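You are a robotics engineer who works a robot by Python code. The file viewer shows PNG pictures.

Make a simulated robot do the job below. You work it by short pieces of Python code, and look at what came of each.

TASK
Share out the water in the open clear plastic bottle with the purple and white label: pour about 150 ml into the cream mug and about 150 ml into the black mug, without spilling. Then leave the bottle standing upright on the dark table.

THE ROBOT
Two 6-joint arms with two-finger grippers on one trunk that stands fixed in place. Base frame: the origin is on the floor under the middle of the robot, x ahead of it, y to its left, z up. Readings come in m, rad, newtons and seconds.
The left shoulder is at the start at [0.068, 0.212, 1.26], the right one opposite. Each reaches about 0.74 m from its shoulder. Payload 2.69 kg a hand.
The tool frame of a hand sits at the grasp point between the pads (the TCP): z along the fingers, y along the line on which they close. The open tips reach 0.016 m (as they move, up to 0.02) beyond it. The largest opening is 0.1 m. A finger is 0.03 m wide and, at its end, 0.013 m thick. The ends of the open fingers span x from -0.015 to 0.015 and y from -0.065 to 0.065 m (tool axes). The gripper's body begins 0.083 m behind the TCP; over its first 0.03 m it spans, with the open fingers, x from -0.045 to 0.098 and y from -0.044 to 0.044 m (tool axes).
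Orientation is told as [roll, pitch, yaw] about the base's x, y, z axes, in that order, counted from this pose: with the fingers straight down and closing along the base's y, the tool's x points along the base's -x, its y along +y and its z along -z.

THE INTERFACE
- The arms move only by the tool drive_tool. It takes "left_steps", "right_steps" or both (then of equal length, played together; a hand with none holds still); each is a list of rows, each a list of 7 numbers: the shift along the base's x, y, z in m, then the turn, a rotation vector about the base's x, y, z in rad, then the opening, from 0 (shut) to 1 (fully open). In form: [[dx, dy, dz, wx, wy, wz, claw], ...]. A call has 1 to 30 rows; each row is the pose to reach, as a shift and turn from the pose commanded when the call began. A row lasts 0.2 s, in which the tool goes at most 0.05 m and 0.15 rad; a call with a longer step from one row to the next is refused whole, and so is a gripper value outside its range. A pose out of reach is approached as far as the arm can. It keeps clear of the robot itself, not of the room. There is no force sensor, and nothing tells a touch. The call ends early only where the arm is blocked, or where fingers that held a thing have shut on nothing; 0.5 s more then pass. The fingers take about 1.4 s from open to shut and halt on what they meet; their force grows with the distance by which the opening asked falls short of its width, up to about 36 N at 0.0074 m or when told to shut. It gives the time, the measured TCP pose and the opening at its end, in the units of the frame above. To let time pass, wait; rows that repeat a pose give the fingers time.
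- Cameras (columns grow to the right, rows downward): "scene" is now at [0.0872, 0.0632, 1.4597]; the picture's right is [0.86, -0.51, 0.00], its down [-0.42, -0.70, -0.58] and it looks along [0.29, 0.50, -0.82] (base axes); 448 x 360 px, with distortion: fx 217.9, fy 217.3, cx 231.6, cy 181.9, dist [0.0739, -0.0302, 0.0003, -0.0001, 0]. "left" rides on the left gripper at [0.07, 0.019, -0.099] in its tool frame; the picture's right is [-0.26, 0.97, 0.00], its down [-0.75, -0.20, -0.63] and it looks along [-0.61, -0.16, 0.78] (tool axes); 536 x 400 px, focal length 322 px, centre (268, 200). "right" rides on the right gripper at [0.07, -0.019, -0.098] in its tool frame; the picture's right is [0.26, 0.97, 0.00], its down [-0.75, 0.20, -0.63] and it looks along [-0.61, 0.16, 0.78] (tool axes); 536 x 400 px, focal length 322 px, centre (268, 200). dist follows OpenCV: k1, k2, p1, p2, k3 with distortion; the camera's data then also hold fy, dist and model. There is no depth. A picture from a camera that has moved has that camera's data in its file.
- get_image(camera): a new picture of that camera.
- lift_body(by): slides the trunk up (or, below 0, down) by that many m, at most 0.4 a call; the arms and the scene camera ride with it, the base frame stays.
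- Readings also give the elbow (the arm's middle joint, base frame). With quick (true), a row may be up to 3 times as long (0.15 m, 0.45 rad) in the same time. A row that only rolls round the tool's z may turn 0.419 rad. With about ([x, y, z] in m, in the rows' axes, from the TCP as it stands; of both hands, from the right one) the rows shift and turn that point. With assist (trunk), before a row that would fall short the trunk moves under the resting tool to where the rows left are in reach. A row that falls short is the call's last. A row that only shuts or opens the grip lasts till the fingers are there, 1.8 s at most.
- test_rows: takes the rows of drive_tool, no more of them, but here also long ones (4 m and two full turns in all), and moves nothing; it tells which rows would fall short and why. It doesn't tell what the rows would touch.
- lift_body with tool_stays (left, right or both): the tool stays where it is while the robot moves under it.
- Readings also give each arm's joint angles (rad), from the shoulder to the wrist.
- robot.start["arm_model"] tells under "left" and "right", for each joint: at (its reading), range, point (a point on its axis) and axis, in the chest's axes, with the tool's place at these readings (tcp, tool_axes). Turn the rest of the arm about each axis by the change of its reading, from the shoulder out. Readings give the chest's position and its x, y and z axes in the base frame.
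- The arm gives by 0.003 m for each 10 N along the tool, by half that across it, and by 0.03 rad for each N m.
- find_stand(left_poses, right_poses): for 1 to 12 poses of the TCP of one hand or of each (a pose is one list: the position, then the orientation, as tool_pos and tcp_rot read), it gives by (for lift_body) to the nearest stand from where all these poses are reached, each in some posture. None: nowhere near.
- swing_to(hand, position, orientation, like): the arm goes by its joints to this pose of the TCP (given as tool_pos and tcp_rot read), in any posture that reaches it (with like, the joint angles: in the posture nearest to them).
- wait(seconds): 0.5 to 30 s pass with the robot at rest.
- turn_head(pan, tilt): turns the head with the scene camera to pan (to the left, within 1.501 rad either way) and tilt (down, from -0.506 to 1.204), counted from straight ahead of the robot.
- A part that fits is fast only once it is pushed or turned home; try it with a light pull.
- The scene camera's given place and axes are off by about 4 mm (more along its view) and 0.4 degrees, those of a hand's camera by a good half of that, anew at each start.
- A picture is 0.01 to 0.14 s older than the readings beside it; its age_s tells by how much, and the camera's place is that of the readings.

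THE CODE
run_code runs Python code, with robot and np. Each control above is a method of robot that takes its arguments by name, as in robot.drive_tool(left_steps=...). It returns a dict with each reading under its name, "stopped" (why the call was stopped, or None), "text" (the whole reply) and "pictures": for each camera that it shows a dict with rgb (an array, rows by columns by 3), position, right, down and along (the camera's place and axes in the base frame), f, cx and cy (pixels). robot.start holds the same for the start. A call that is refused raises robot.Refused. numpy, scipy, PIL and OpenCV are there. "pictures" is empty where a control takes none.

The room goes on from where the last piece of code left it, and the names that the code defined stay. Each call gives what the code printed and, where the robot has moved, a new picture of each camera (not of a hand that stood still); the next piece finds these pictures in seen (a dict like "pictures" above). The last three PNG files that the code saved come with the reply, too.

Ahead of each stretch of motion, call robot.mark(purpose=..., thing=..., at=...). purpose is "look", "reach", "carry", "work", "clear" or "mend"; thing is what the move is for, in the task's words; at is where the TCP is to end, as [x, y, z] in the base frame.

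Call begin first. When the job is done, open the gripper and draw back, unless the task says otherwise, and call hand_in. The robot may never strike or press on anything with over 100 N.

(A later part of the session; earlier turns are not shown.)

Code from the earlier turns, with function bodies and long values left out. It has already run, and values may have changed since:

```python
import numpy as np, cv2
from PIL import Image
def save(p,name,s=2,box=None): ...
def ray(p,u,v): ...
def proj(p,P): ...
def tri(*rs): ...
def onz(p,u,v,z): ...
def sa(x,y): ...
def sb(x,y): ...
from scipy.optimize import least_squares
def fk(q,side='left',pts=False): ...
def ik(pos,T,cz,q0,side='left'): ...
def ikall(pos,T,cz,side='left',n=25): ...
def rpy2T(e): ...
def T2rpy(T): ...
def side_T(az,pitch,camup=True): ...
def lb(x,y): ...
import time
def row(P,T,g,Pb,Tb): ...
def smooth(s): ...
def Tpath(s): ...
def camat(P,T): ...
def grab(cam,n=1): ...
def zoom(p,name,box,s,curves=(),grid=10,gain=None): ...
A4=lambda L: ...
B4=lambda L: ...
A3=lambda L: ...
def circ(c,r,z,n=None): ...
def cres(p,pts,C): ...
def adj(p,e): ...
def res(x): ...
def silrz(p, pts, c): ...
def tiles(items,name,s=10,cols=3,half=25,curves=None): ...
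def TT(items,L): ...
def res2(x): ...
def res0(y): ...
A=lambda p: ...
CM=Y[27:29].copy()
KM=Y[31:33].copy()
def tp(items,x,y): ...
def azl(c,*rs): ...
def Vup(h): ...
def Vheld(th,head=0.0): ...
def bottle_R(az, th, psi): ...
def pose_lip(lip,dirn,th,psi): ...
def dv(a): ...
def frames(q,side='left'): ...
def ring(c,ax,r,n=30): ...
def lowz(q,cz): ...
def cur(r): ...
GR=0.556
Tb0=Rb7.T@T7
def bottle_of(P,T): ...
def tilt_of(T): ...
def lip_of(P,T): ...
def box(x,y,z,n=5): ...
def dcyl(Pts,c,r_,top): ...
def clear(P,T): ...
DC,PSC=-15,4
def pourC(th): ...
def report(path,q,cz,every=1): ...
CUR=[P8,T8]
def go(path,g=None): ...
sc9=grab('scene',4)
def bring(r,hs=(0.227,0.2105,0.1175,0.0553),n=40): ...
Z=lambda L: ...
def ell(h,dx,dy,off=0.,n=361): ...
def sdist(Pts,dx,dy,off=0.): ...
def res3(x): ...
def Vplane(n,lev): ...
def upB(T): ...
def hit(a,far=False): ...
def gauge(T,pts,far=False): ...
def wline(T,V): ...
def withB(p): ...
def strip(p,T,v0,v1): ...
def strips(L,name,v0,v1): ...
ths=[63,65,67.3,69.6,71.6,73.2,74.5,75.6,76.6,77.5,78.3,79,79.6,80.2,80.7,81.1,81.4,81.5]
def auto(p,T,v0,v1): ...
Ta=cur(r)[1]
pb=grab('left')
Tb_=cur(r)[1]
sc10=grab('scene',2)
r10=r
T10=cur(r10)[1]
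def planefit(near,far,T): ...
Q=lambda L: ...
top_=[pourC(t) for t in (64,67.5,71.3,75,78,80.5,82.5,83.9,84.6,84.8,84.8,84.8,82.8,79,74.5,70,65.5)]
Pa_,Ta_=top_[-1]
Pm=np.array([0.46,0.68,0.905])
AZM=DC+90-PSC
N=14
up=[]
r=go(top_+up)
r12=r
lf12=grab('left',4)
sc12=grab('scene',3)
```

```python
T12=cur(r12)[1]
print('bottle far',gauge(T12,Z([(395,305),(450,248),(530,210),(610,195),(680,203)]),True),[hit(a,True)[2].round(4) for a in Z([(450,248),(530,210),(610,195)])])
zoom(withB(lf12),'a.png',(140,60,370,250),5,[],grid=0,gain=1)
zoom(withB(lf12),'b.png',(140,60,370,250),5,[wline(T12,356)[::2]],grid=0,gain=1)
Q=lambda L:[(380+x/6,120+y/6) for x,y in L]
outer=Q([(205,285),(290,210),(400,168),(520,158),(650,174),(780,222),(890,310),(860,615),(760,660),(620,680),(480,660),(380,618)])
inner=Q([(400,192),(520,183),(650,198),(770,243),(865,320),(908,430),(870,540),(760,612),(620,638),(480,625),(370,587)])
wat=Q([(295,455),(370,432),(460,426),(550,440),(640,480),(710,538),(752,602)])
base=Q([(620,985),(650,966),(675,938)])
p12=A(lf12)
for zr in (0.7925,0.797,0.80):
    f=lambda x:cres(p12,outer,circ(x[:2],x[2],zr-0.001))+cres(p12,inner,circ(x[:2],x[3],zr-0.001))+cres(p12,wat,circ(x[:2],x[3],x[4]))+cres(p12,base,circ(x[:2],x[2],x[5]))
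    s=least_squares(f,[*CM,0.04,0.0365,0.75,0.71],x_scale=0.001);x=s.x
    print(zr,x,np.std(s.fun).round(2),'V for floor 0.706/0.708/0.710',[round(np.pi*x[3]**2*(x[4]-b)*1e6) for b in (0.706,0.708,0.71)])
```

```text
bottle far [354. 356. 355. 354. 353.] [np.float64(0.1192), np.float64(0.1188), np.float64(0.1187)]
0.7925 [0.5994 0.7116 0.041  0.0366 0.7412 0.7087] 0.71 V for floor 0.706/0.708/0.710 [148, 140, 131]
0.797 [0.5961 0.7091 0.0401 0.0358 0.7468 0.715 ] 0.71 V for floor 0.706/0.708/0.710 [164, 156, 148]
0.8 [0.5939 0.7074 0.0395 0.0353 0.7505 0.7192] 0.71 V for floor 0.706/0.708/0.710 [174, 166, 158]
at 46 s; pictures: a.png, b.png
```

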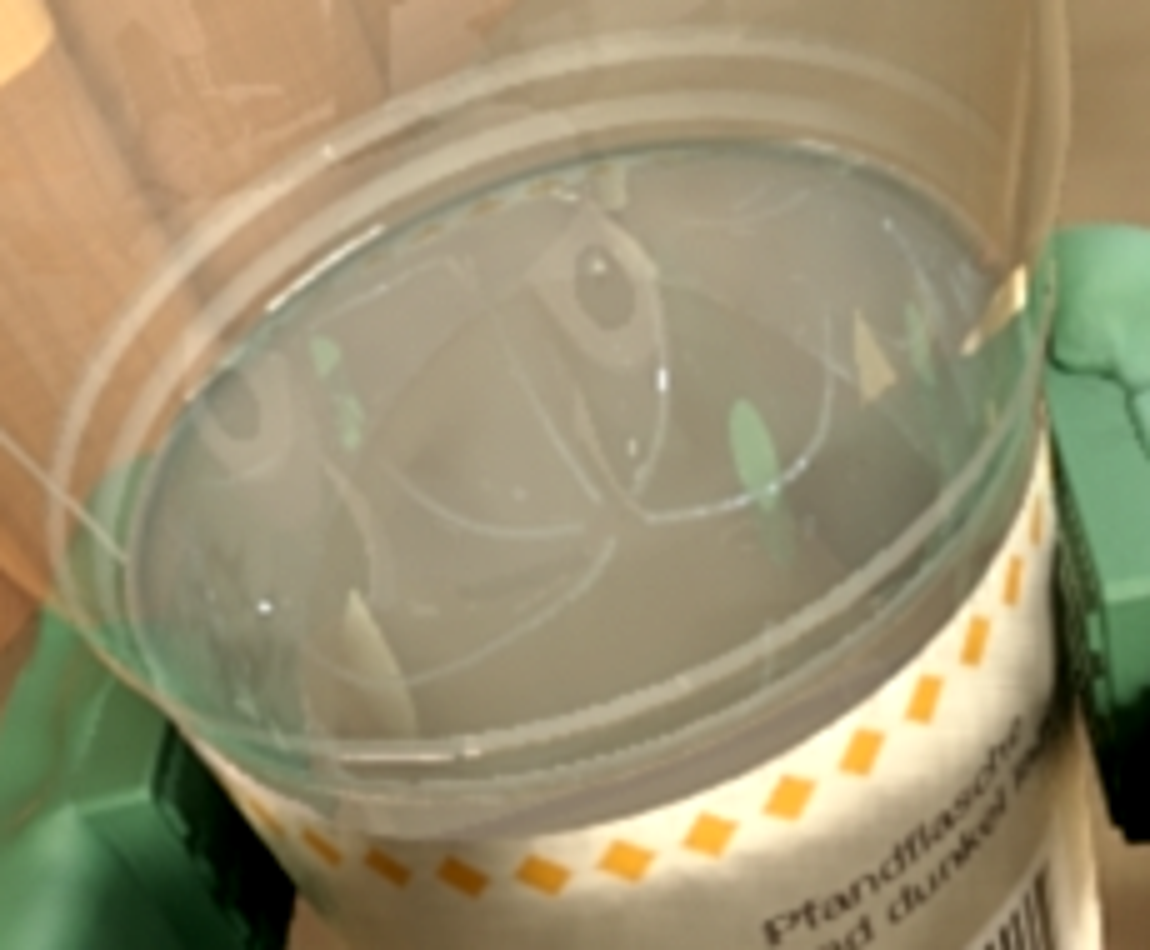

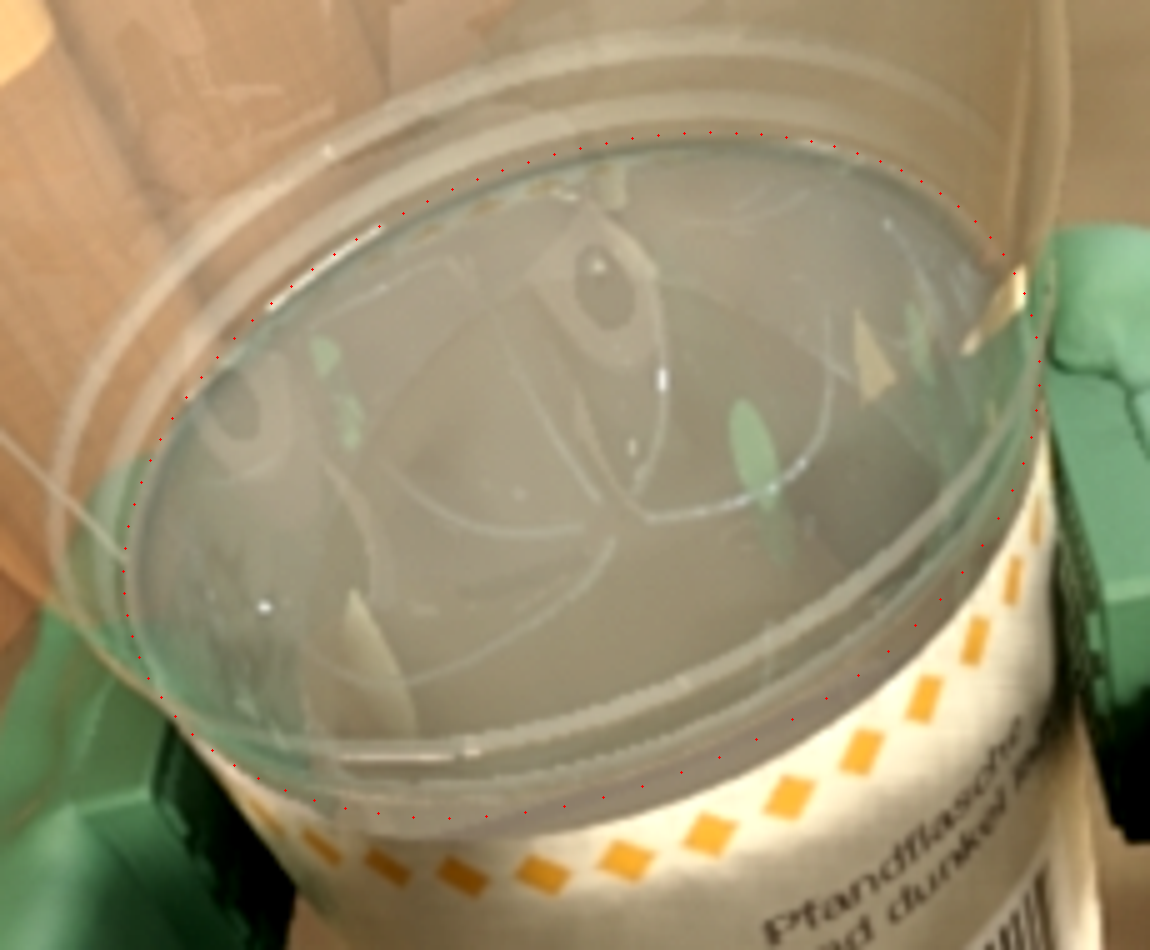

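```python
from scipy.interpolate import RegularGridInterpolator as RGI
thg=np.arange(60,96,0.5);Vg=np.arange(100,530,5.);Hd=[]
for th in thg:
    t=np.radians(th);n=np.array([0,np.sin(t),np.cos(t)]);ls=np.linspace(-0.04,0.13,340)
    Hd.append(np.interp(Vg,[Vplane(n,l) for l in ls],ls)-(0.227*np.cos(t)-0.0118*np.sin(t)))
Hd=np.array(Hd)*1000
def head(th,V):
    i=np.clip((th-60)/0.5,0,len(thg)-1.001);k=int(i);return np.interp(V,Vg,Hd[k])*(1-(i-k))+np.interp(V,Vg,Hd[k+1])*(i-k)
def sim(ts,ths,V,par,tq):
    out=[];T_=np.arange(ts[0],max(tq)+0.04,0.04)
    for t in T_:
        out.append(V);V-=0.04*par[0]*max(head(np.interp(t,ts,ths),V)-par[1],0)**par[2]
    return np.interp(tq,T_,out)
def seq(t0,a,L): return list(t0+0.25+0.2*np.arange(len(L)+1)),[a]+list(L)
t1,a1=seq(24.45,62,ths);t2,a2=seq(35.0,81.5,[82.4,83.4,83.9]);t3,a3=seq(36.1,83.9,[83.9]*6+[82,78.5,74.5,70,66,63,62]);t4,a4=seq(39.3,62,[64,67.5,71.3,75,78,80.5,82.5,83.9,84.6,84.8,84.8,84.8,82.8,79,74.5,70,65.5])
tq=[28.25,32.05,34.9,39,44];Vo=np.array([471,414,408,370,356])
pars=[]
for pw in (1.5,2.0):
    s=least_squares(lambda x:sim(t1+t2+t3+t4,a1+a2+a3+a4,509,[*x,pw],tq)-Vo,[1,2]);print(pw,s.x,s.fun.round(1));pars.append([*s.x,pw])
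thK=[79.5,81.3,82.8,84,85,85.8,86.5,87.1,87.6,88,88.3,88.55,88.75,88.9,89.0,89.1,89.15,89.2,89.25,89.3,89.3,89.3,89.3,89.3]
for par in pars: print(sim(*seq(0,78,thK),356,par,np.arange(0,12,1.0)).round())
CZ2=1.2
for DK,PSK in ((-75,0),(-75,4),(-80,0),(-70,4),(-15,12)):
    q=np.array([0.1,0.3,0,1.0,-2,-0.5,-2.1])
    for th,h in ((78,0.832),(85,0.82),(91,0.82)):
        P,T=pose_lip(np.r_[KM-0.011*dv(DK),h],DK,th,PSK)[:2];q,e=ik(P,T,CZ2,q);print(DK,PSK,th,q.round(2),round(e,4),np.round(lowz(q,CZ2),3),clear(P,T).round(3))
```

```text
1.5 [1.0817 1.0155] [-3.5  3.3 -4.2  1.3  1.6]
2.0 [ 0.2564 -0.7563] [-3.5  3.7 -4.8  1.4  1.7]
[356. 356. 336. 303. 273. 251. 235. 224. 215. 208. 203. 198.]
[356. 356. 336. 302. 272. 250. 235. 224. 215. 208. 202. 198.]
-75 0 78 [ 0.07  0.3   0.    1.   -2.22 -0.51 -1.88] 0.0 [0.755 0.863] [0.063 0.204 0.019 0.103]
-75 0 85 [ 0.07  0.3   0.    1.   -2.24 -0.53 -1.98] 0.0 [0.756 0.863] [0.069 0.203 0.016 0.101]
-75 0 91 [ 0.06  0.3   0.    1.05 -2.2  -0.52 -2.14] 0.0 [0.762 0.862] [0.083 0.206 0.02  0.102]
-75 4 78 [ 0.05  0.3   0.    1.06 -2.09 -0.42 -2.02] 0.0 [0.761 0.862] [0.063 0.204 0.019 0.103]
-75 4 85 [ 0.05  0.29  0.    1.06 -2.1  -0.45 -2.14] 0.0 [0.761 0.862] [0.068 0.203 0.016 0.102]
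-75 4 91 [ 0.04  0.29  0.    1.11 -2.04 -0.45 -2.32] 0.0 [0.768 0.861] [0.083 0.206 0.02  0.102]
-80 0 78 [ 0.1   0.36  0.    0.97 -2.39 -0.45 -1.68] 0.0 [0.769 0.87 ] [0.063 0.196 0.02  0.089]
-80 0 85 [ 0.1   0.36  0.    0.97 -2.4  -0.47 -1.79] 0.0 [0.769 0.87 ] [0.069 0.195 0.018 0.087]
-80 0 91 [ 0.08  0.36  0.    1.03 -2.35 -0.46 -1.95] 0.0 [0.775 0.869] [0.083 0.198 0.02  0.088]
-70 4 78 [ 0.03  0.23  0.    1.09 -1.97 -0.51 -2.18] 0.0 [0.754 0.856] [0.063 0.215 0.015 0.119]
-70 4 85 [ 0.04  0.23  0.    1.09 -1.98 -0.53 -2.3 ] 0.0 [0.754 0.856] [0.068 0.214 0.013 0.118]
-70 4 91 [ 0.03  0.22  0.    1.14 -1.93 -0.53 -2.47] 0.0 [0.762 0.855] [0.083 0.217 0.019 0.118]
-15 12 78 [ 0.32 -0.26  0.    0.8  -1.55 -1.6  -2.49] 0.0 [0.774 0.878] [0.062 0.388 0.019 0.274]
-15 12 85 [ 0.34 -0.26  0.    0.77 -1.54 -1.64 -2.6 ] 0.0 [0.775 0.88 ] [0.067 0.388 0.016 0.274]
-15 12 91 [ 0.35 -0.26  0.    0.8  -1.55 -1.67 -2.74] 0.0 [0.784 0.881] [0.081 0.389 0.02  0.274]
at 46 s; pictures: none, as the robot has not moved
```

```python
DK,PSK=-74,2
def pourK(th):
    return pose_lip(np.r_[KM-0.011*dv(DK),np.interp(th,[60,70,78,84,91],[0.875,0.848,0.83,0.819,0.816])],DK,th,PSK)[:2]
AZK=DK+90-PSK
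Pe,Te=pourK(76)
pathK=[]
for s in np.linspace(0,1,25)[1:]:
    k=smooth(s);kt=smooth(np.clip((s-0.2)/0.8,0,1));kp=smooth(min(1,s/0.85))
    pathK.append((Pm+(Pe-Pm)*[k**2,kp,k**1.5],bottle_R(AZM+(AZK-AZM)*k,76*kt,PSK)@Tb0))
q=np.array(r12['left_joint angles'])
for cz in np.linspace(1.0,1.2,5): q,e=ik(*CUR,cz,q);print(cz,q.round(2),round(e,4))
report(pathK+[pourK(t) for t in (80,84,88,91)],q,1.2,2)
```

```text
1.0 [ 0.32  0.96  0.    1.39 -0.37 -1.24 -1.85] 0.0
1.05 [ 0.28  0.87  0.    1.3  -0.49 -1.14 -1.75] 0.0
1.1 [ 0.27  0.79  0.    1.16 -0.62 -1.03 -1.63] 0.0
1.15 [ 0.28  0.72  0.    0.96 -0.79 -0.91 -1.46] 0.0
1.2 [ 0.33  0.66  0.    0.69 -1.01 -0.79 -1.2 ] 0.0
0.0 [0.46  0.678 0.905] [ 0.32  0.66  0.    0.71 -1.01 -0.79 -1.21] 0.0 [0.848 0.93 ] [0.109 0.071 0.21  0.1  ]
0.0 [0.46  0.662 0.904] [ 0.27  0.64  0.    0.83 -0.98 -0.81 -1.26] 0.0 [0.847 0.921] [0.108 0.074 0.201 0.095]
0.0 [0.461 0.634 0.902] [ 0.19  0.61  0.    0.98 -0.98 -0.83 -1.32] 0.0 [0.844 0.909] [0.106 0.083 0.186 0.084]
2.8 [0.462 0.597 0.897] [ 0.12  0.55  0.    1.13 -1.   -0.83 -1.43] 0.0 [0.84  0.895] [0.1   0.102 0.171 0.068]
9.3 [0.466 0.554 0.889] [ 0.06  0.48  0.    1.24 -1.05 -0.8  -1.59] 0.0 [0.833 0.882] [0.09  0.128 0.158 0.069]
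18.7 [0.471 0.51  0.879] [ 0.03  0.39  0.    1.31 -1.14 -0.75 -1.77] 0.0 [0.822 0.87 ] [0.08  0.156 0.14  0.084]
29.7 [0.478 0.466 0.867] [ 0.    0.31  0.    1.32 -1.27 -0.68 -1.93] 0.0 [0.809 0.861] [0.072 0.18  0.116 0.107]
41.6 [0.487 0.428 0.854] [-0.    0.25  0.    1.29 -1.44 -0.61 -2.04] 0.0 [0.792 0.856] [0.066 0.199 0.083 0.12 ]
53.1 [0.497 0.398 0.841] [ 0.    0.22  0.    1.23 -1.64 -0.55 -2.08] 0.0 [0.776 0.854] [0.063 0.211 0.052 0.124]
63.2 [0.506 0.379 0.829] [ 0.02  0.23  0.    1.15 -1.85 -0.51 -2.05] 0.0 [0.763 0.855] [0.062 0.216 0.033 0.121]
71.0 [0.513 0.375 0.82 ] [ 0.04  0.26  0.    1.08 -2.02 -0.49 -1.99] 0.0 [0.757 0.858] [0.062 0.212 0.026 0.113]
75.4 [0.518 0.375 0.815] [ 0.06  0.28  0.    1.04 -2.12 -0.48 -1.95] 0.0 [0.756 0.861] [0.062 0.207 0.019 0.107]
80.0 [0.518 0.376 0.816] [ 0.06  0.28  0.    1.02 -2.15 -0.49 -1.99] 0.0 [0.755 0.861] [0.063 0.205 0.016 0.105]
88.0 [0.518 0.376 0.825] [ 0.06  0.28  0.    1.05 -2.14 -0.51 -2.15] 0.0 [0.758 0.861] [0.074 0.206 0.016 0.105]
91.0 [0.518 0.376 0.831] [ 0.05  0.28  0.    1.07 -2.12 -0.51 -2.23] 0.0 [0.761 0.86 ] [0.08  0.208 0.016 0.105]
at 46 s; pictures: none, as the robot has not moved
```

```python
robot.mark(purpose="carry",thing="the open bottle, to the black mug",at=[float(x) for x in Pe])
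r=robot.lift_body(by=0.2,tool_stays='left');print(r['text'])
P,T=cur(r);print(P-CUR[0],tilt_of(T))
lf13=grab('left',3);sc13=grab('scene',3);r13=r
t=robot.test_rows(left_steps=[row(P,T,GR,*CUR) for P,T in pathK+[pourK(t) for t in (80,84,88,91)]])['text'];print(t)
if t.startswith('every') and abs(r['chest position'][2]-1.2)<0.015:
    r=go(pathK);print(r['left_joint angles'])
    lf14=grab('left',3);sc14=grab('scene',4);r14=r
    c0=proj(A(sc14),np.r_[KM,0.8])[0].astype(int);print(c0)
    BOX=(c0[0]-80,c0[1]-60,c0[0]+35,c0[1]+40)
    zoom(A(sc14),'a.png',BOX,9,bring(r,n=16)+[circ(KM,0.038,0.7947,24)],grid=0)
    zoom(withB(lf14),'b.png',(100,0,400,270),4,[wline(cur(r)[1],356)],grid=0)
    zoom(sc14,'c.png',(150,170,280,280),8,grid=0,gain=1)
```

```text
clock: 48.9
left_tool_pos: [0.4586, 0.6789, 0.9079]
left_tcp_rot: [0.008, 1.394, -1.888]
left_finger_gap: 0.0583
left_joint angles: [0.314, 0.658, 0.0, 0.742, -0.981, -0.815, -1.237]
left_elbow: [0.1832, 0.3795, 0.9941]
right_tool_pos: [0.5327, -0.3421, 0.8829]
right_tcp_rot: [-0.001, -0.001, 0.001]
right_finger_gap: 0.1
right_joint angles: [0.75, 0.391, 0.0, 1.182, 0.391, -1.929, 0.077]
right_elbow: [0.2979, -0.293, 1.0317]
trunk travel left (down, up): [-0.758, 0.182]
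chest position: [-0.0003, 0.0014, 1.1987]
chest axes: [[1.0, 0.0, -0.0005], [0.0, 1.0, -0.0008], [0.0005, 0.0008, 1.0]]
head pan, tilt: [0.85, 0.55]
[-0.0014 -0.0011  0.0029] 0.1184690059910771
every row is in reach
t 54.1 stop None err [-0.0011 -0.0024  0.0054] tilt 76.05 cmd 76.0 lip [0.5539 0.2476 0.8398] gap 0.0582 cz 1.1985
[0.047, 0.279, 0.0, 1.065, -2.108, -0.471, -1.979]
[307 285]
at 54 s; pictures: scene, right, left, a.png, b.png, c.png
```

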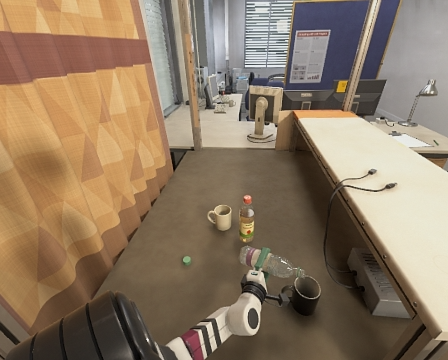

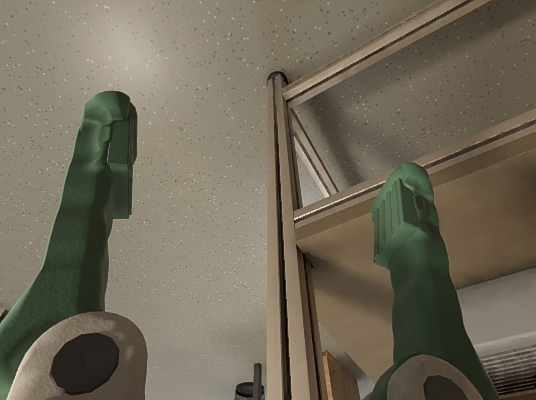

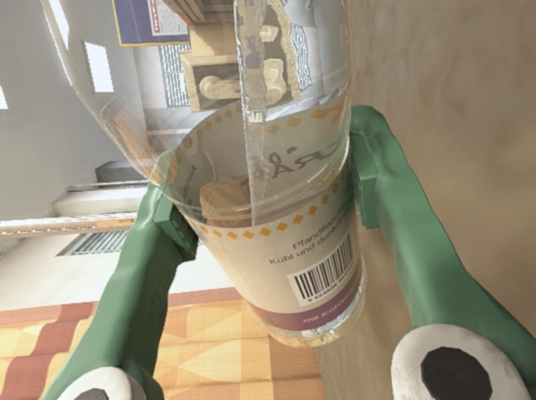

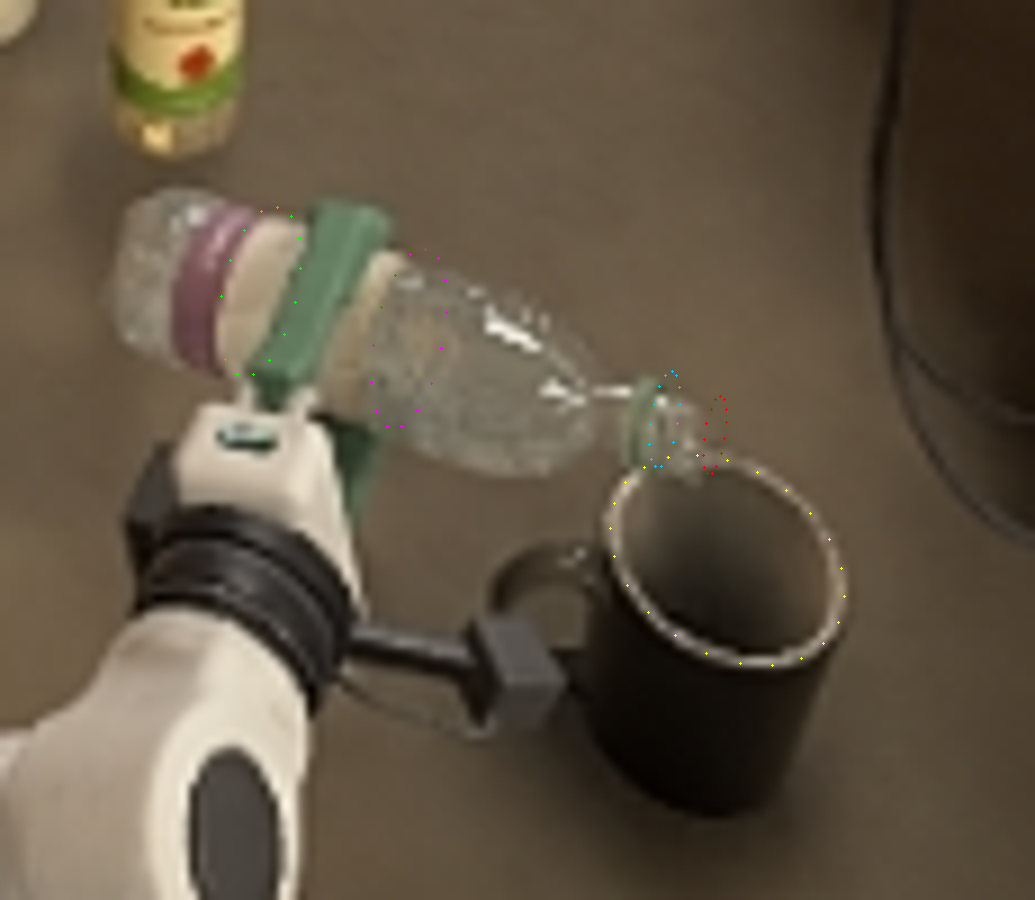

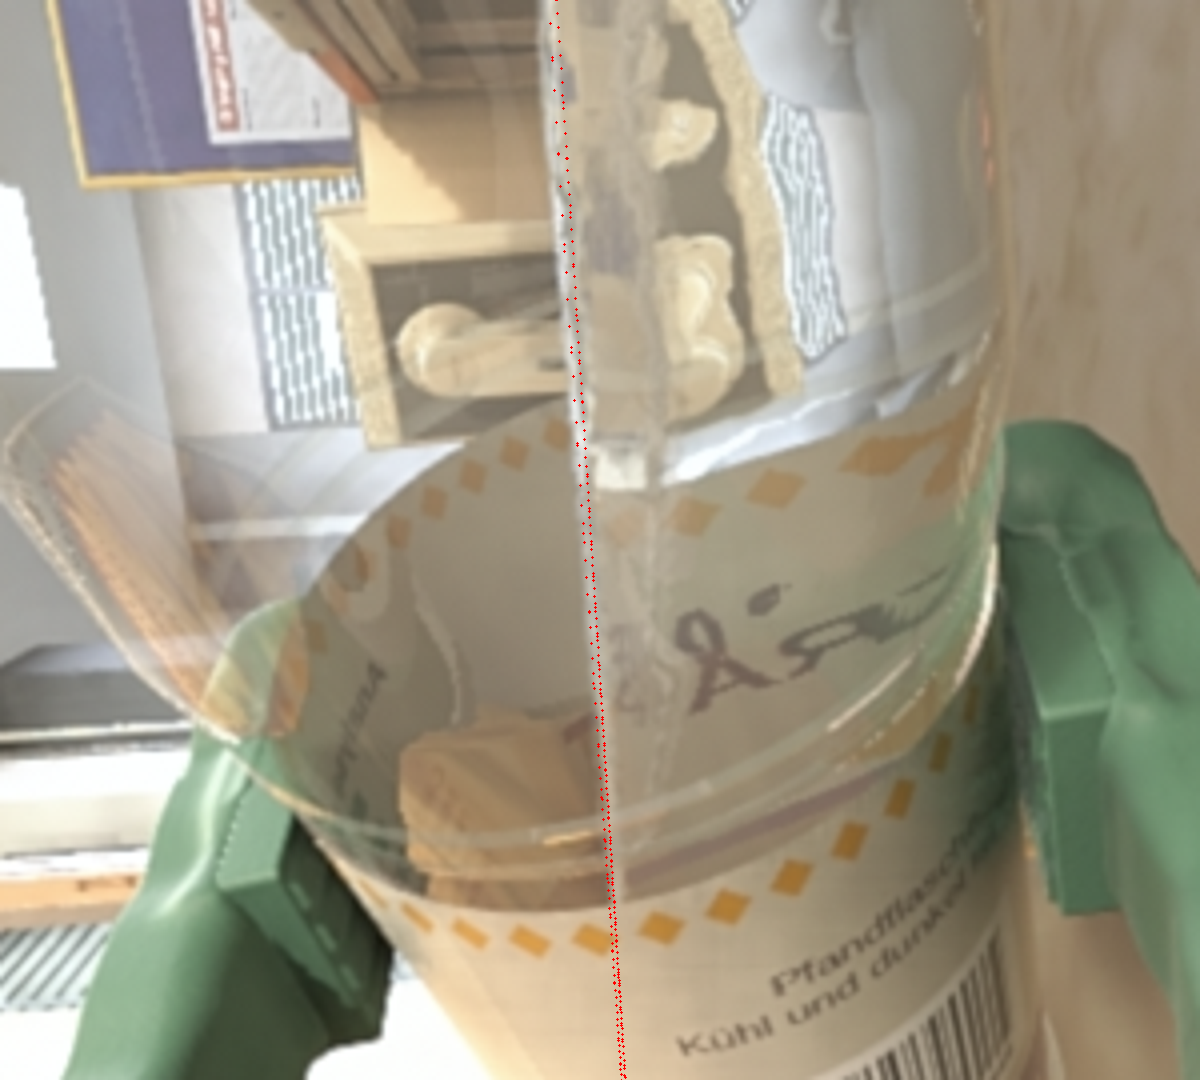

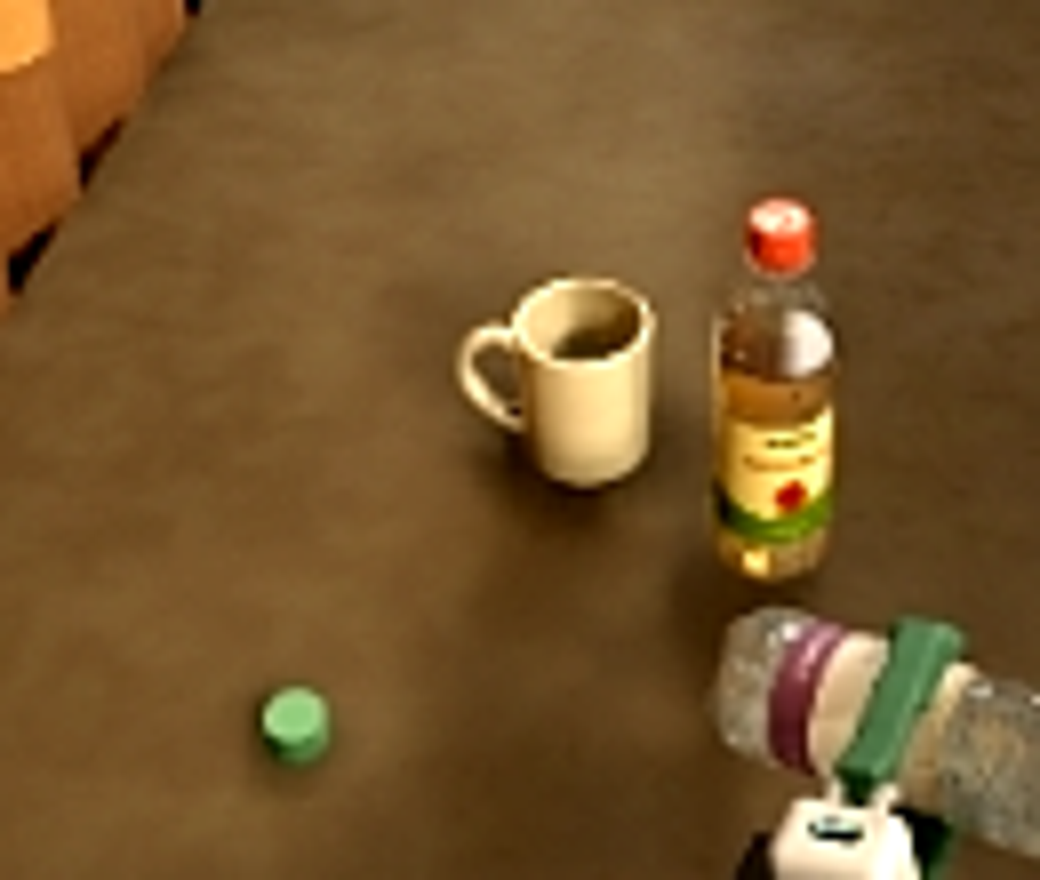

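```python
def pourK(th):
    w=np.clip((th-76)/6,0,1)
    return pose_lip(np.r_[KM-(0.011-0.003*w)*dv(DK),np.interp(th,[60,70,78,84,91],[0.875,0.848,0.83,0.819,0.816])-0.002*w],DK,th,PSK)[:2]
robot.mark(purpose="work",thing="pour about 150 ml into the black mug",at=[float(x) for x in pourK(89.3)[0]])
thK=[77,79,81,82.7,84,85,85.8,86.5,87.1,87.6,88,88.3,88.55,88.75,88.9,89.0,89.1,89.15,89.2,89.2,89.2,89.2]
r=go([pourK(t) for t in thK]);r15=r
lf15=grab('left');sc15=grab('scene');T15=cur(r)[1]
print(sim(*seq(0,76,thK),356,pars[0],[4.5,7.2,8,9]).round())
strips([(lf15,T15)],'a.png',160,400)
zoom(withB(lf15),'b.png',(100,0,400,270),4,[wline(T15,265)],grid=0)
zoom(sc15,'c.png',BOX,9,grid=0)
```

```text
t 59.5 stop None err [-0.0008 -0.0025  0.0021] tilt 89.04 cmd 89.2 lip [0.5549 0.2446 0.8172] gap 0.0582 cz 1.1991
[266. 225. 218. 211.]
at 60 s; pictures: scene, left, a.png, b.png, c.png
```

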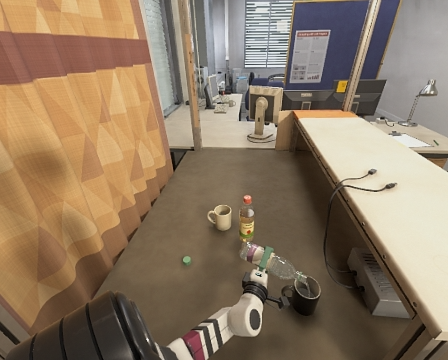

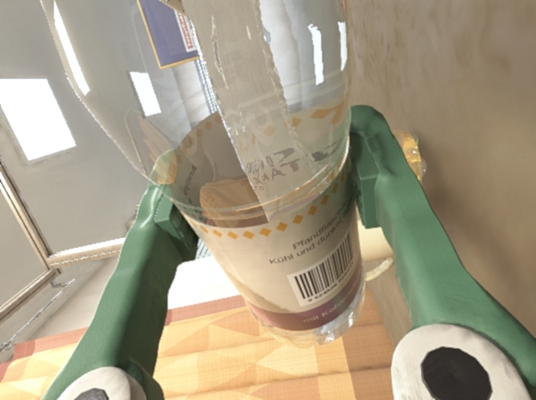

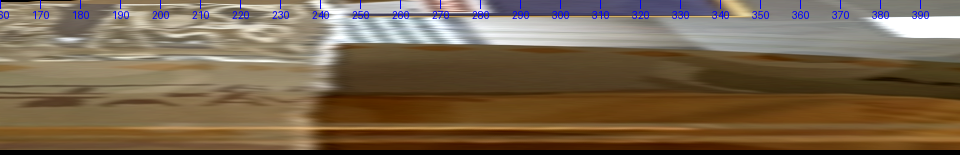

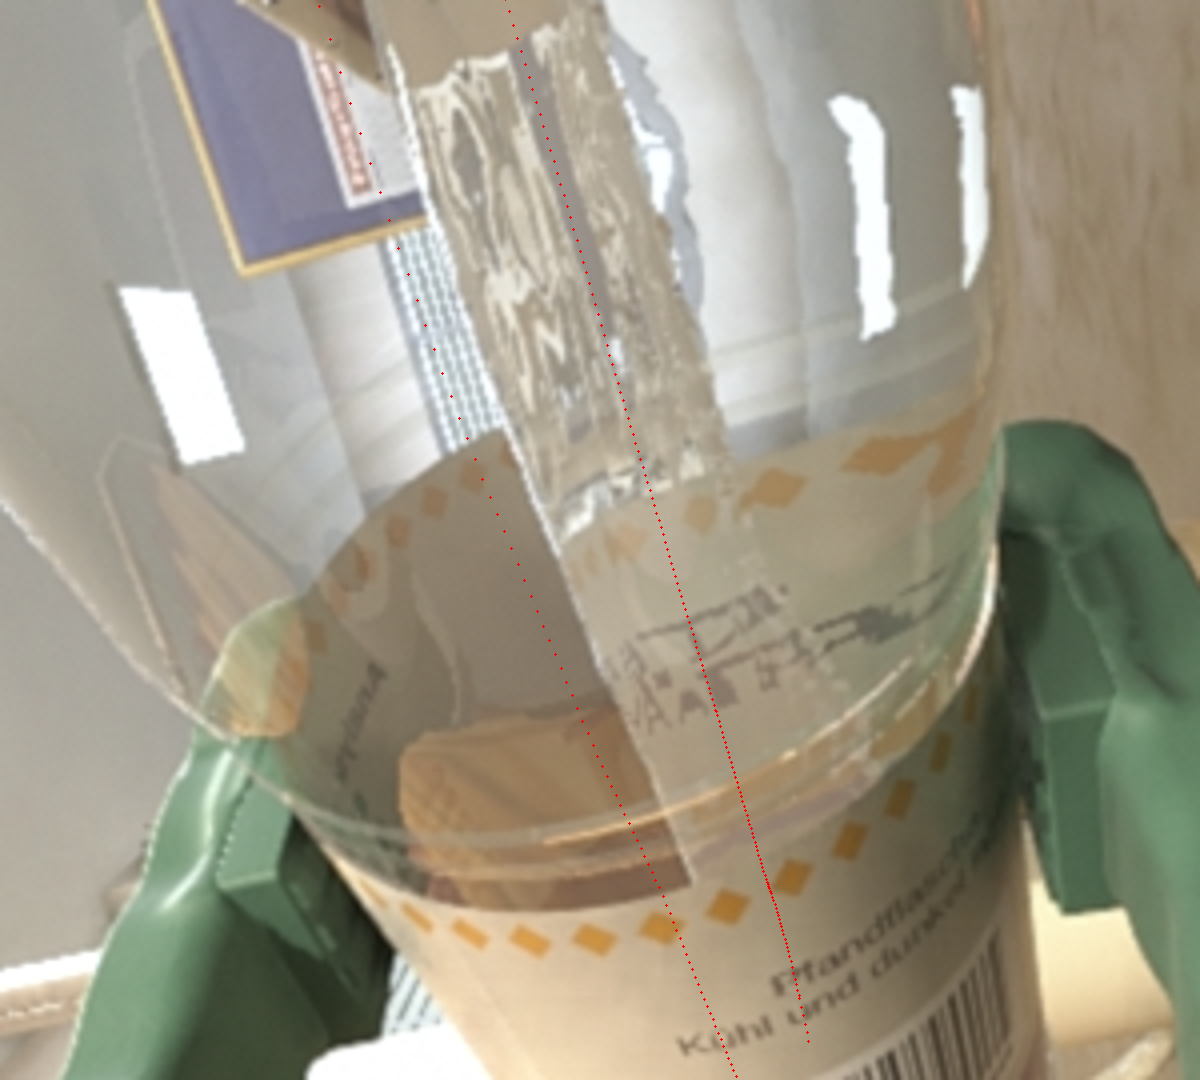

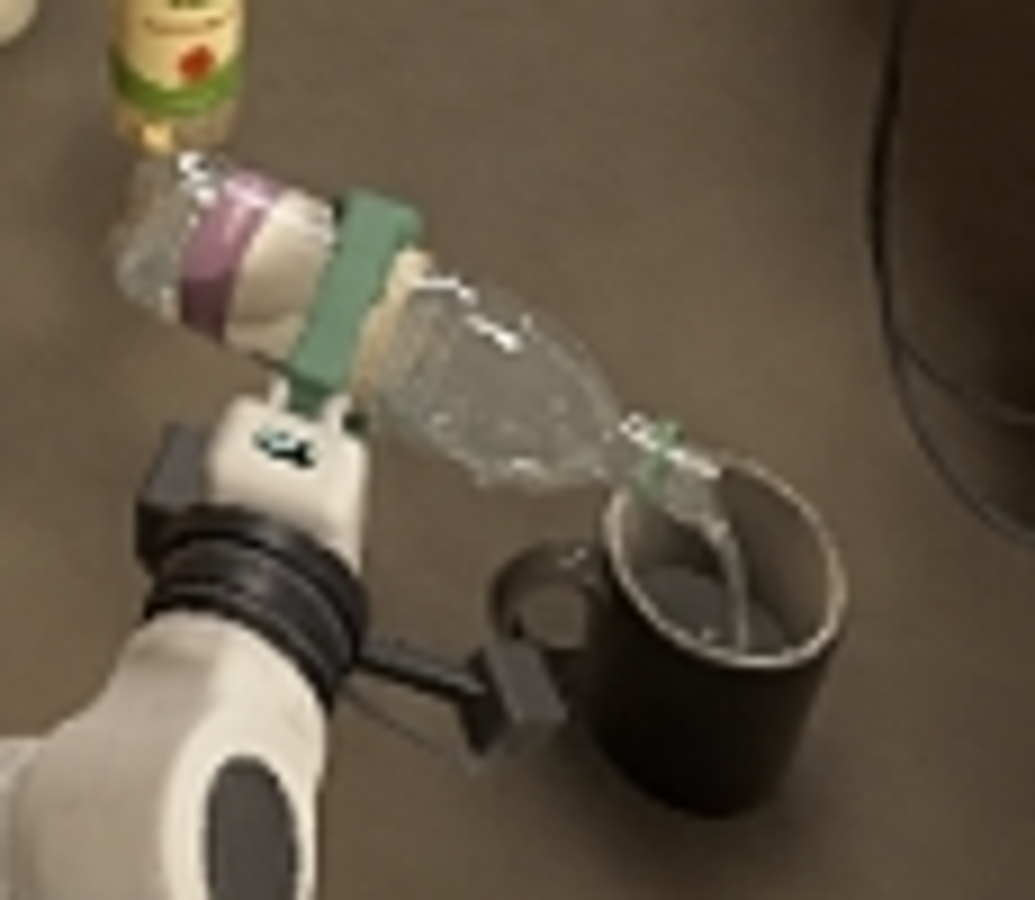

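```python
pa2=grab('left');t0=time.time();sa2=grab('scene')
Va=auto(pa2,T15,185,232)
rate=np.clip((241-Va)/2.9*0.58,3,12)
nh=int(np.clip(round(((Va-202)/rate-0.35-(time.time()-t0))/0.2),0,14))
hold=list(89.2+np.minimum(np.arange(1,nh+1)*0.05,0.6))
r=go([pourK(t) for t in hold+[87.5,84,79.5,75,70.5,66.5,63.5,61.3,60.3,60]]);r16=r
print(Va,rate,nh)
lf16=grab('left',2);sc16=grab('scene',4);T16=cur(r)[1]
strips([(pa2,T15)],'a.png',160,400)
zoom(withB(lf16),'b.png',(100,0,400,270),4,[wline(T16,202)],grid=0)
zoom(sc16,'c.png',BOX,9,grid=0)
```

```text
t 66.2 stop None err [ 0.0001 -0.0007  0.0034] tilt 60.3 cmd 60.0 lip [0.5551 0.249  0.8778] gap 0.058 cz 1.1991
220.5 4.1 7
at 66 s; pictures: scene, left, a.png, b.png, c.png
```

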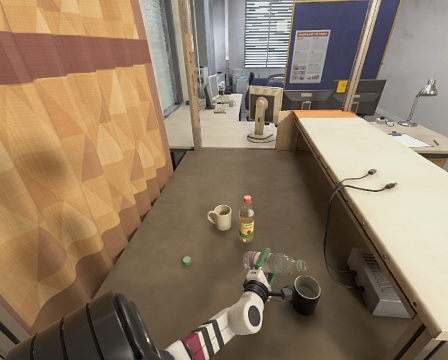

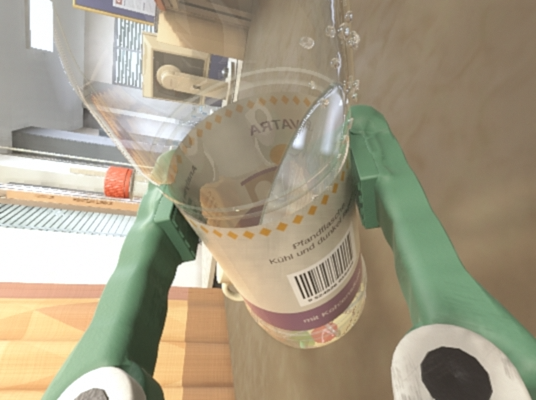

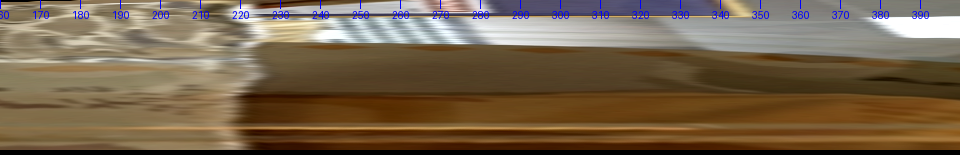

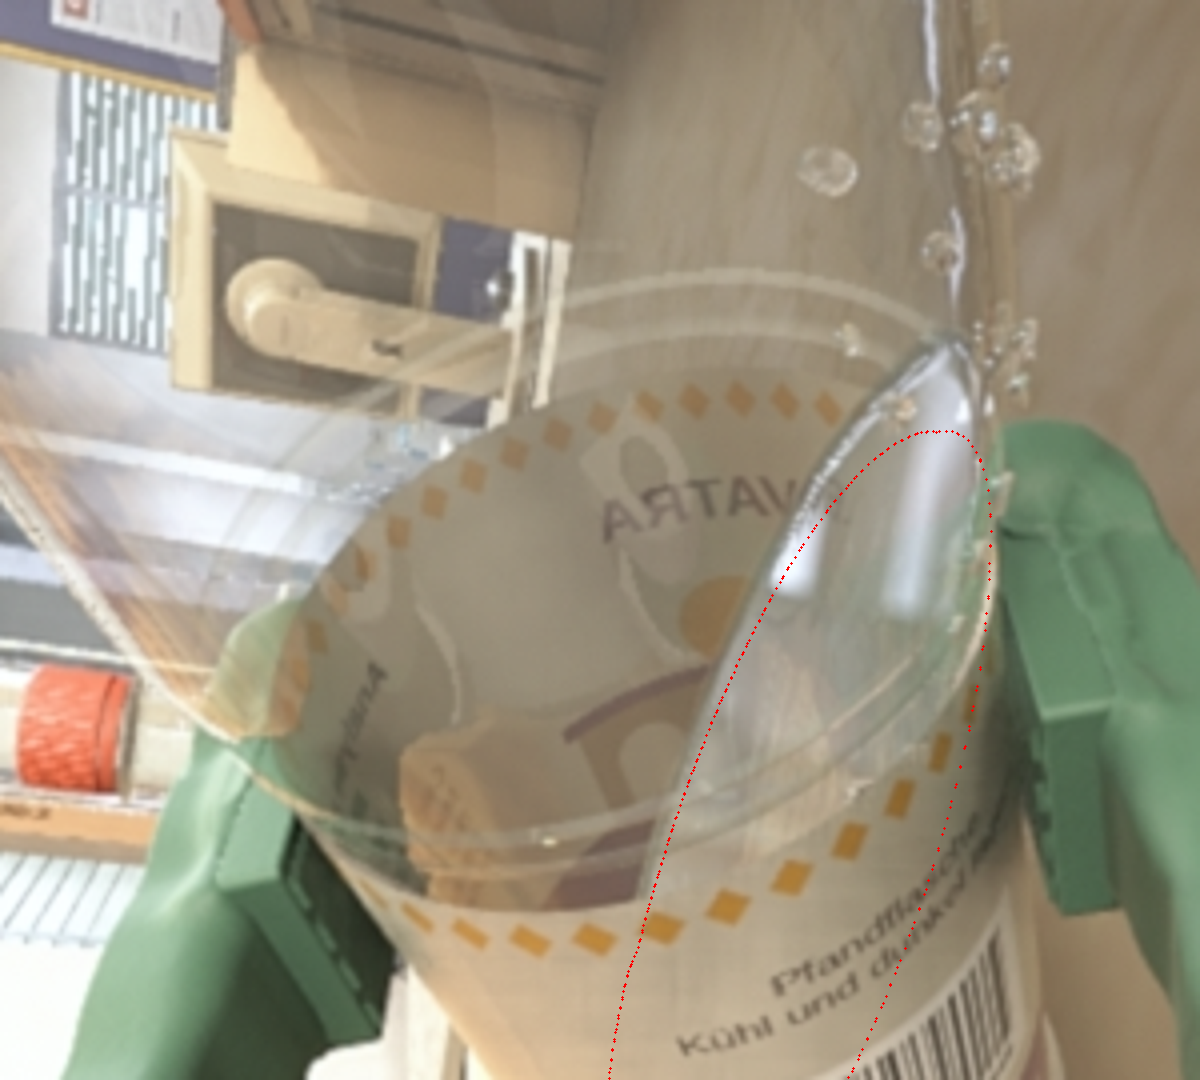

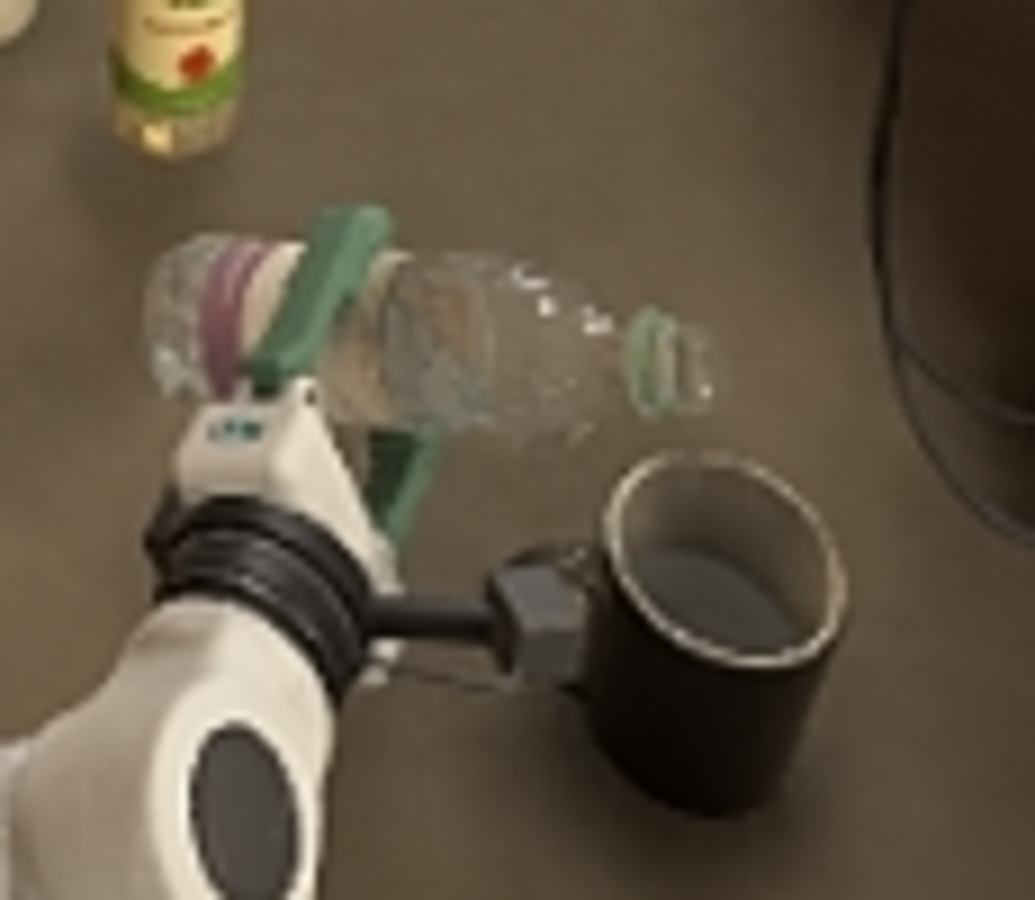

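```python
Q=lambda L:[(100+x/4,y/4) for x,y in L]
print(gauge(T16,Q([(640,890),(690,740),(745,610),(810,490),(880,395),(935,340)]),True))
hold_=hold+[87.5,84,79.5]
print('model',sim(*seq(-0.25,89.1,hold_),220.5,pars[0],[3]),sim([0,3],[89.04]*2,241,pars[0],[2.8]))
Q=lambda L:[(BOX[0]+x/9,BOX[1]+y/9) for x,y in L]
p=A(sc16);rim=Q([(610,520),(640,466),(700,455),(790,490),(842,585),(820,645),(760,665),(660,622)]);wat=Q([(640,555),(690,543),(740,558),(780,595),(797,635)])
f=lambda x:cres(p,rim,circ(x[:2],x[2],0.7947))+cres(p,wat,circ(x[:2],x[2]-0.002,x[3]))
x=least_squares(f,[*KM,0.038,0.745],x_scale=0.001).x;print(x,'depth',0.7947-x[3])
lf17=grab('left',2)
zoom(withB(lf17),'b.png',(100,0,400,270),4,[wline(T16,209)],grid=0)
```

```text
[216. 214. 214. 216. 220. 222.]
model [208.4367] [215.6687]
[0.5588 0.2399 0.0379 0.7457] depth 0.048961379267822736
at 66 s; pictures: b.png
```

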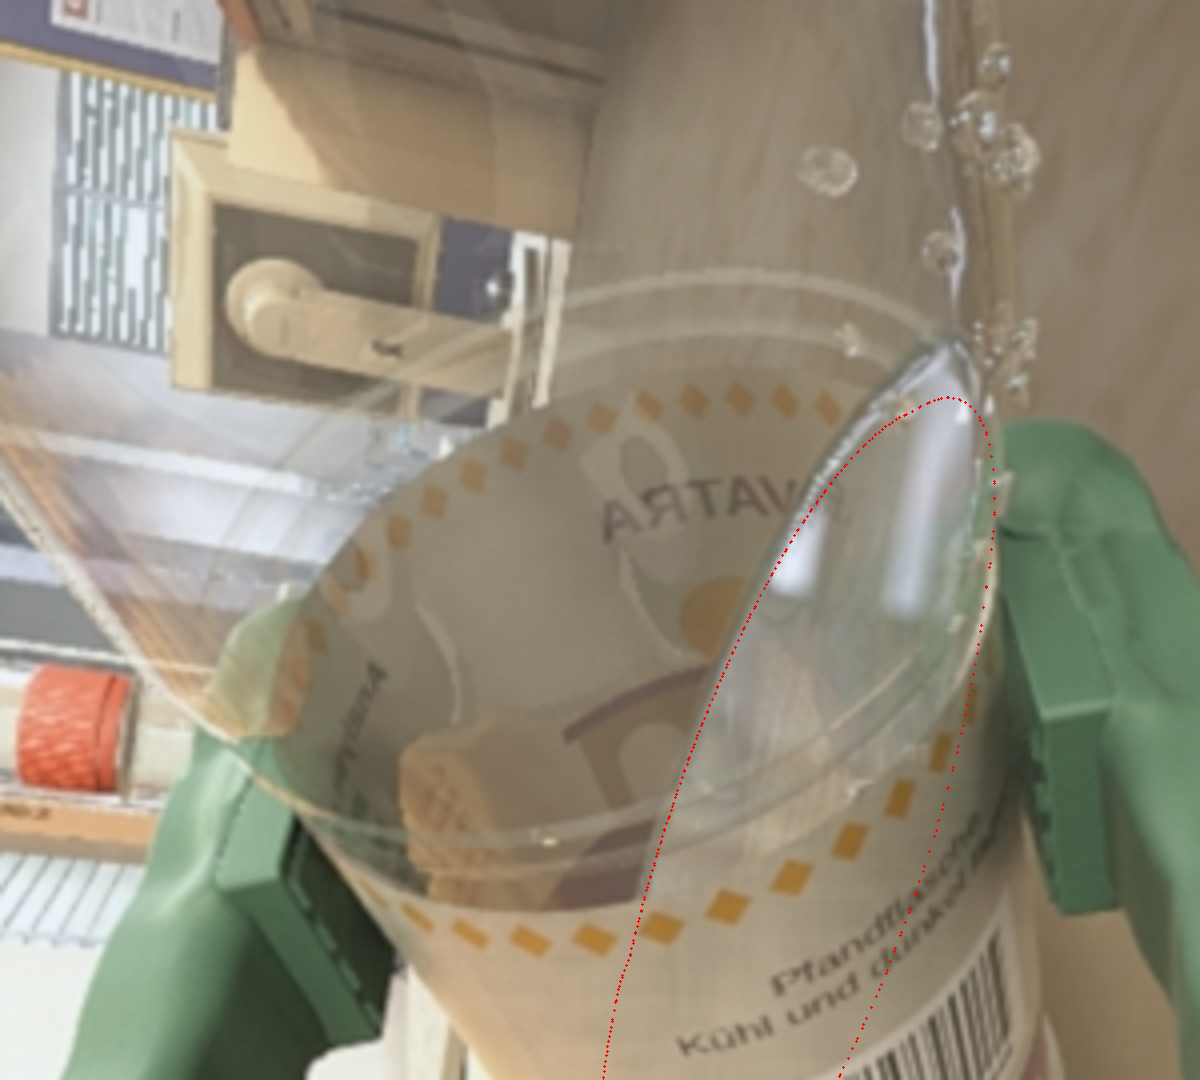

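```python
sc17=grab('scene',8)
bx=(255,250,335,325)
ims=[]
for p in (sc13,sc15,sa2,sc17):
    a=p['rgb'][bx[1]:bx[3],bx[0]:bx[2]].astype(float);a=np.clip((a-30)*2.2,0,255).astype(np.uint8);ims.append(np.array(Image.fromarray(a).resize((640,600),Image.BICUBIC)))
Image.fromarray(np.vstack([np.hstack(ims[:2]),np.hstack(ims[2:])])).save('a.png')
zoom(pa2,'b.png',(236,0,536,300),3.5,grid=0)
zoom(lf17,'c.png',(336,0,536,330),3.5,grid=0,gain=1)
for L in ([62,66,71,76,80.5,84.3,87.2,89.2,90.3,90.7,90.7,90.7,88.7,84.5],[62,66,71,76,80.5,84.3,87.2,89.2,90.5,91,91,91,88.7,84.5]):
    print(214-sim(*seq(0,60,L),214,pars[0],[4]))
```

```text
[13.5594]
[15.223]
at 66 s; pictures: a.png, b.png, c.png
```

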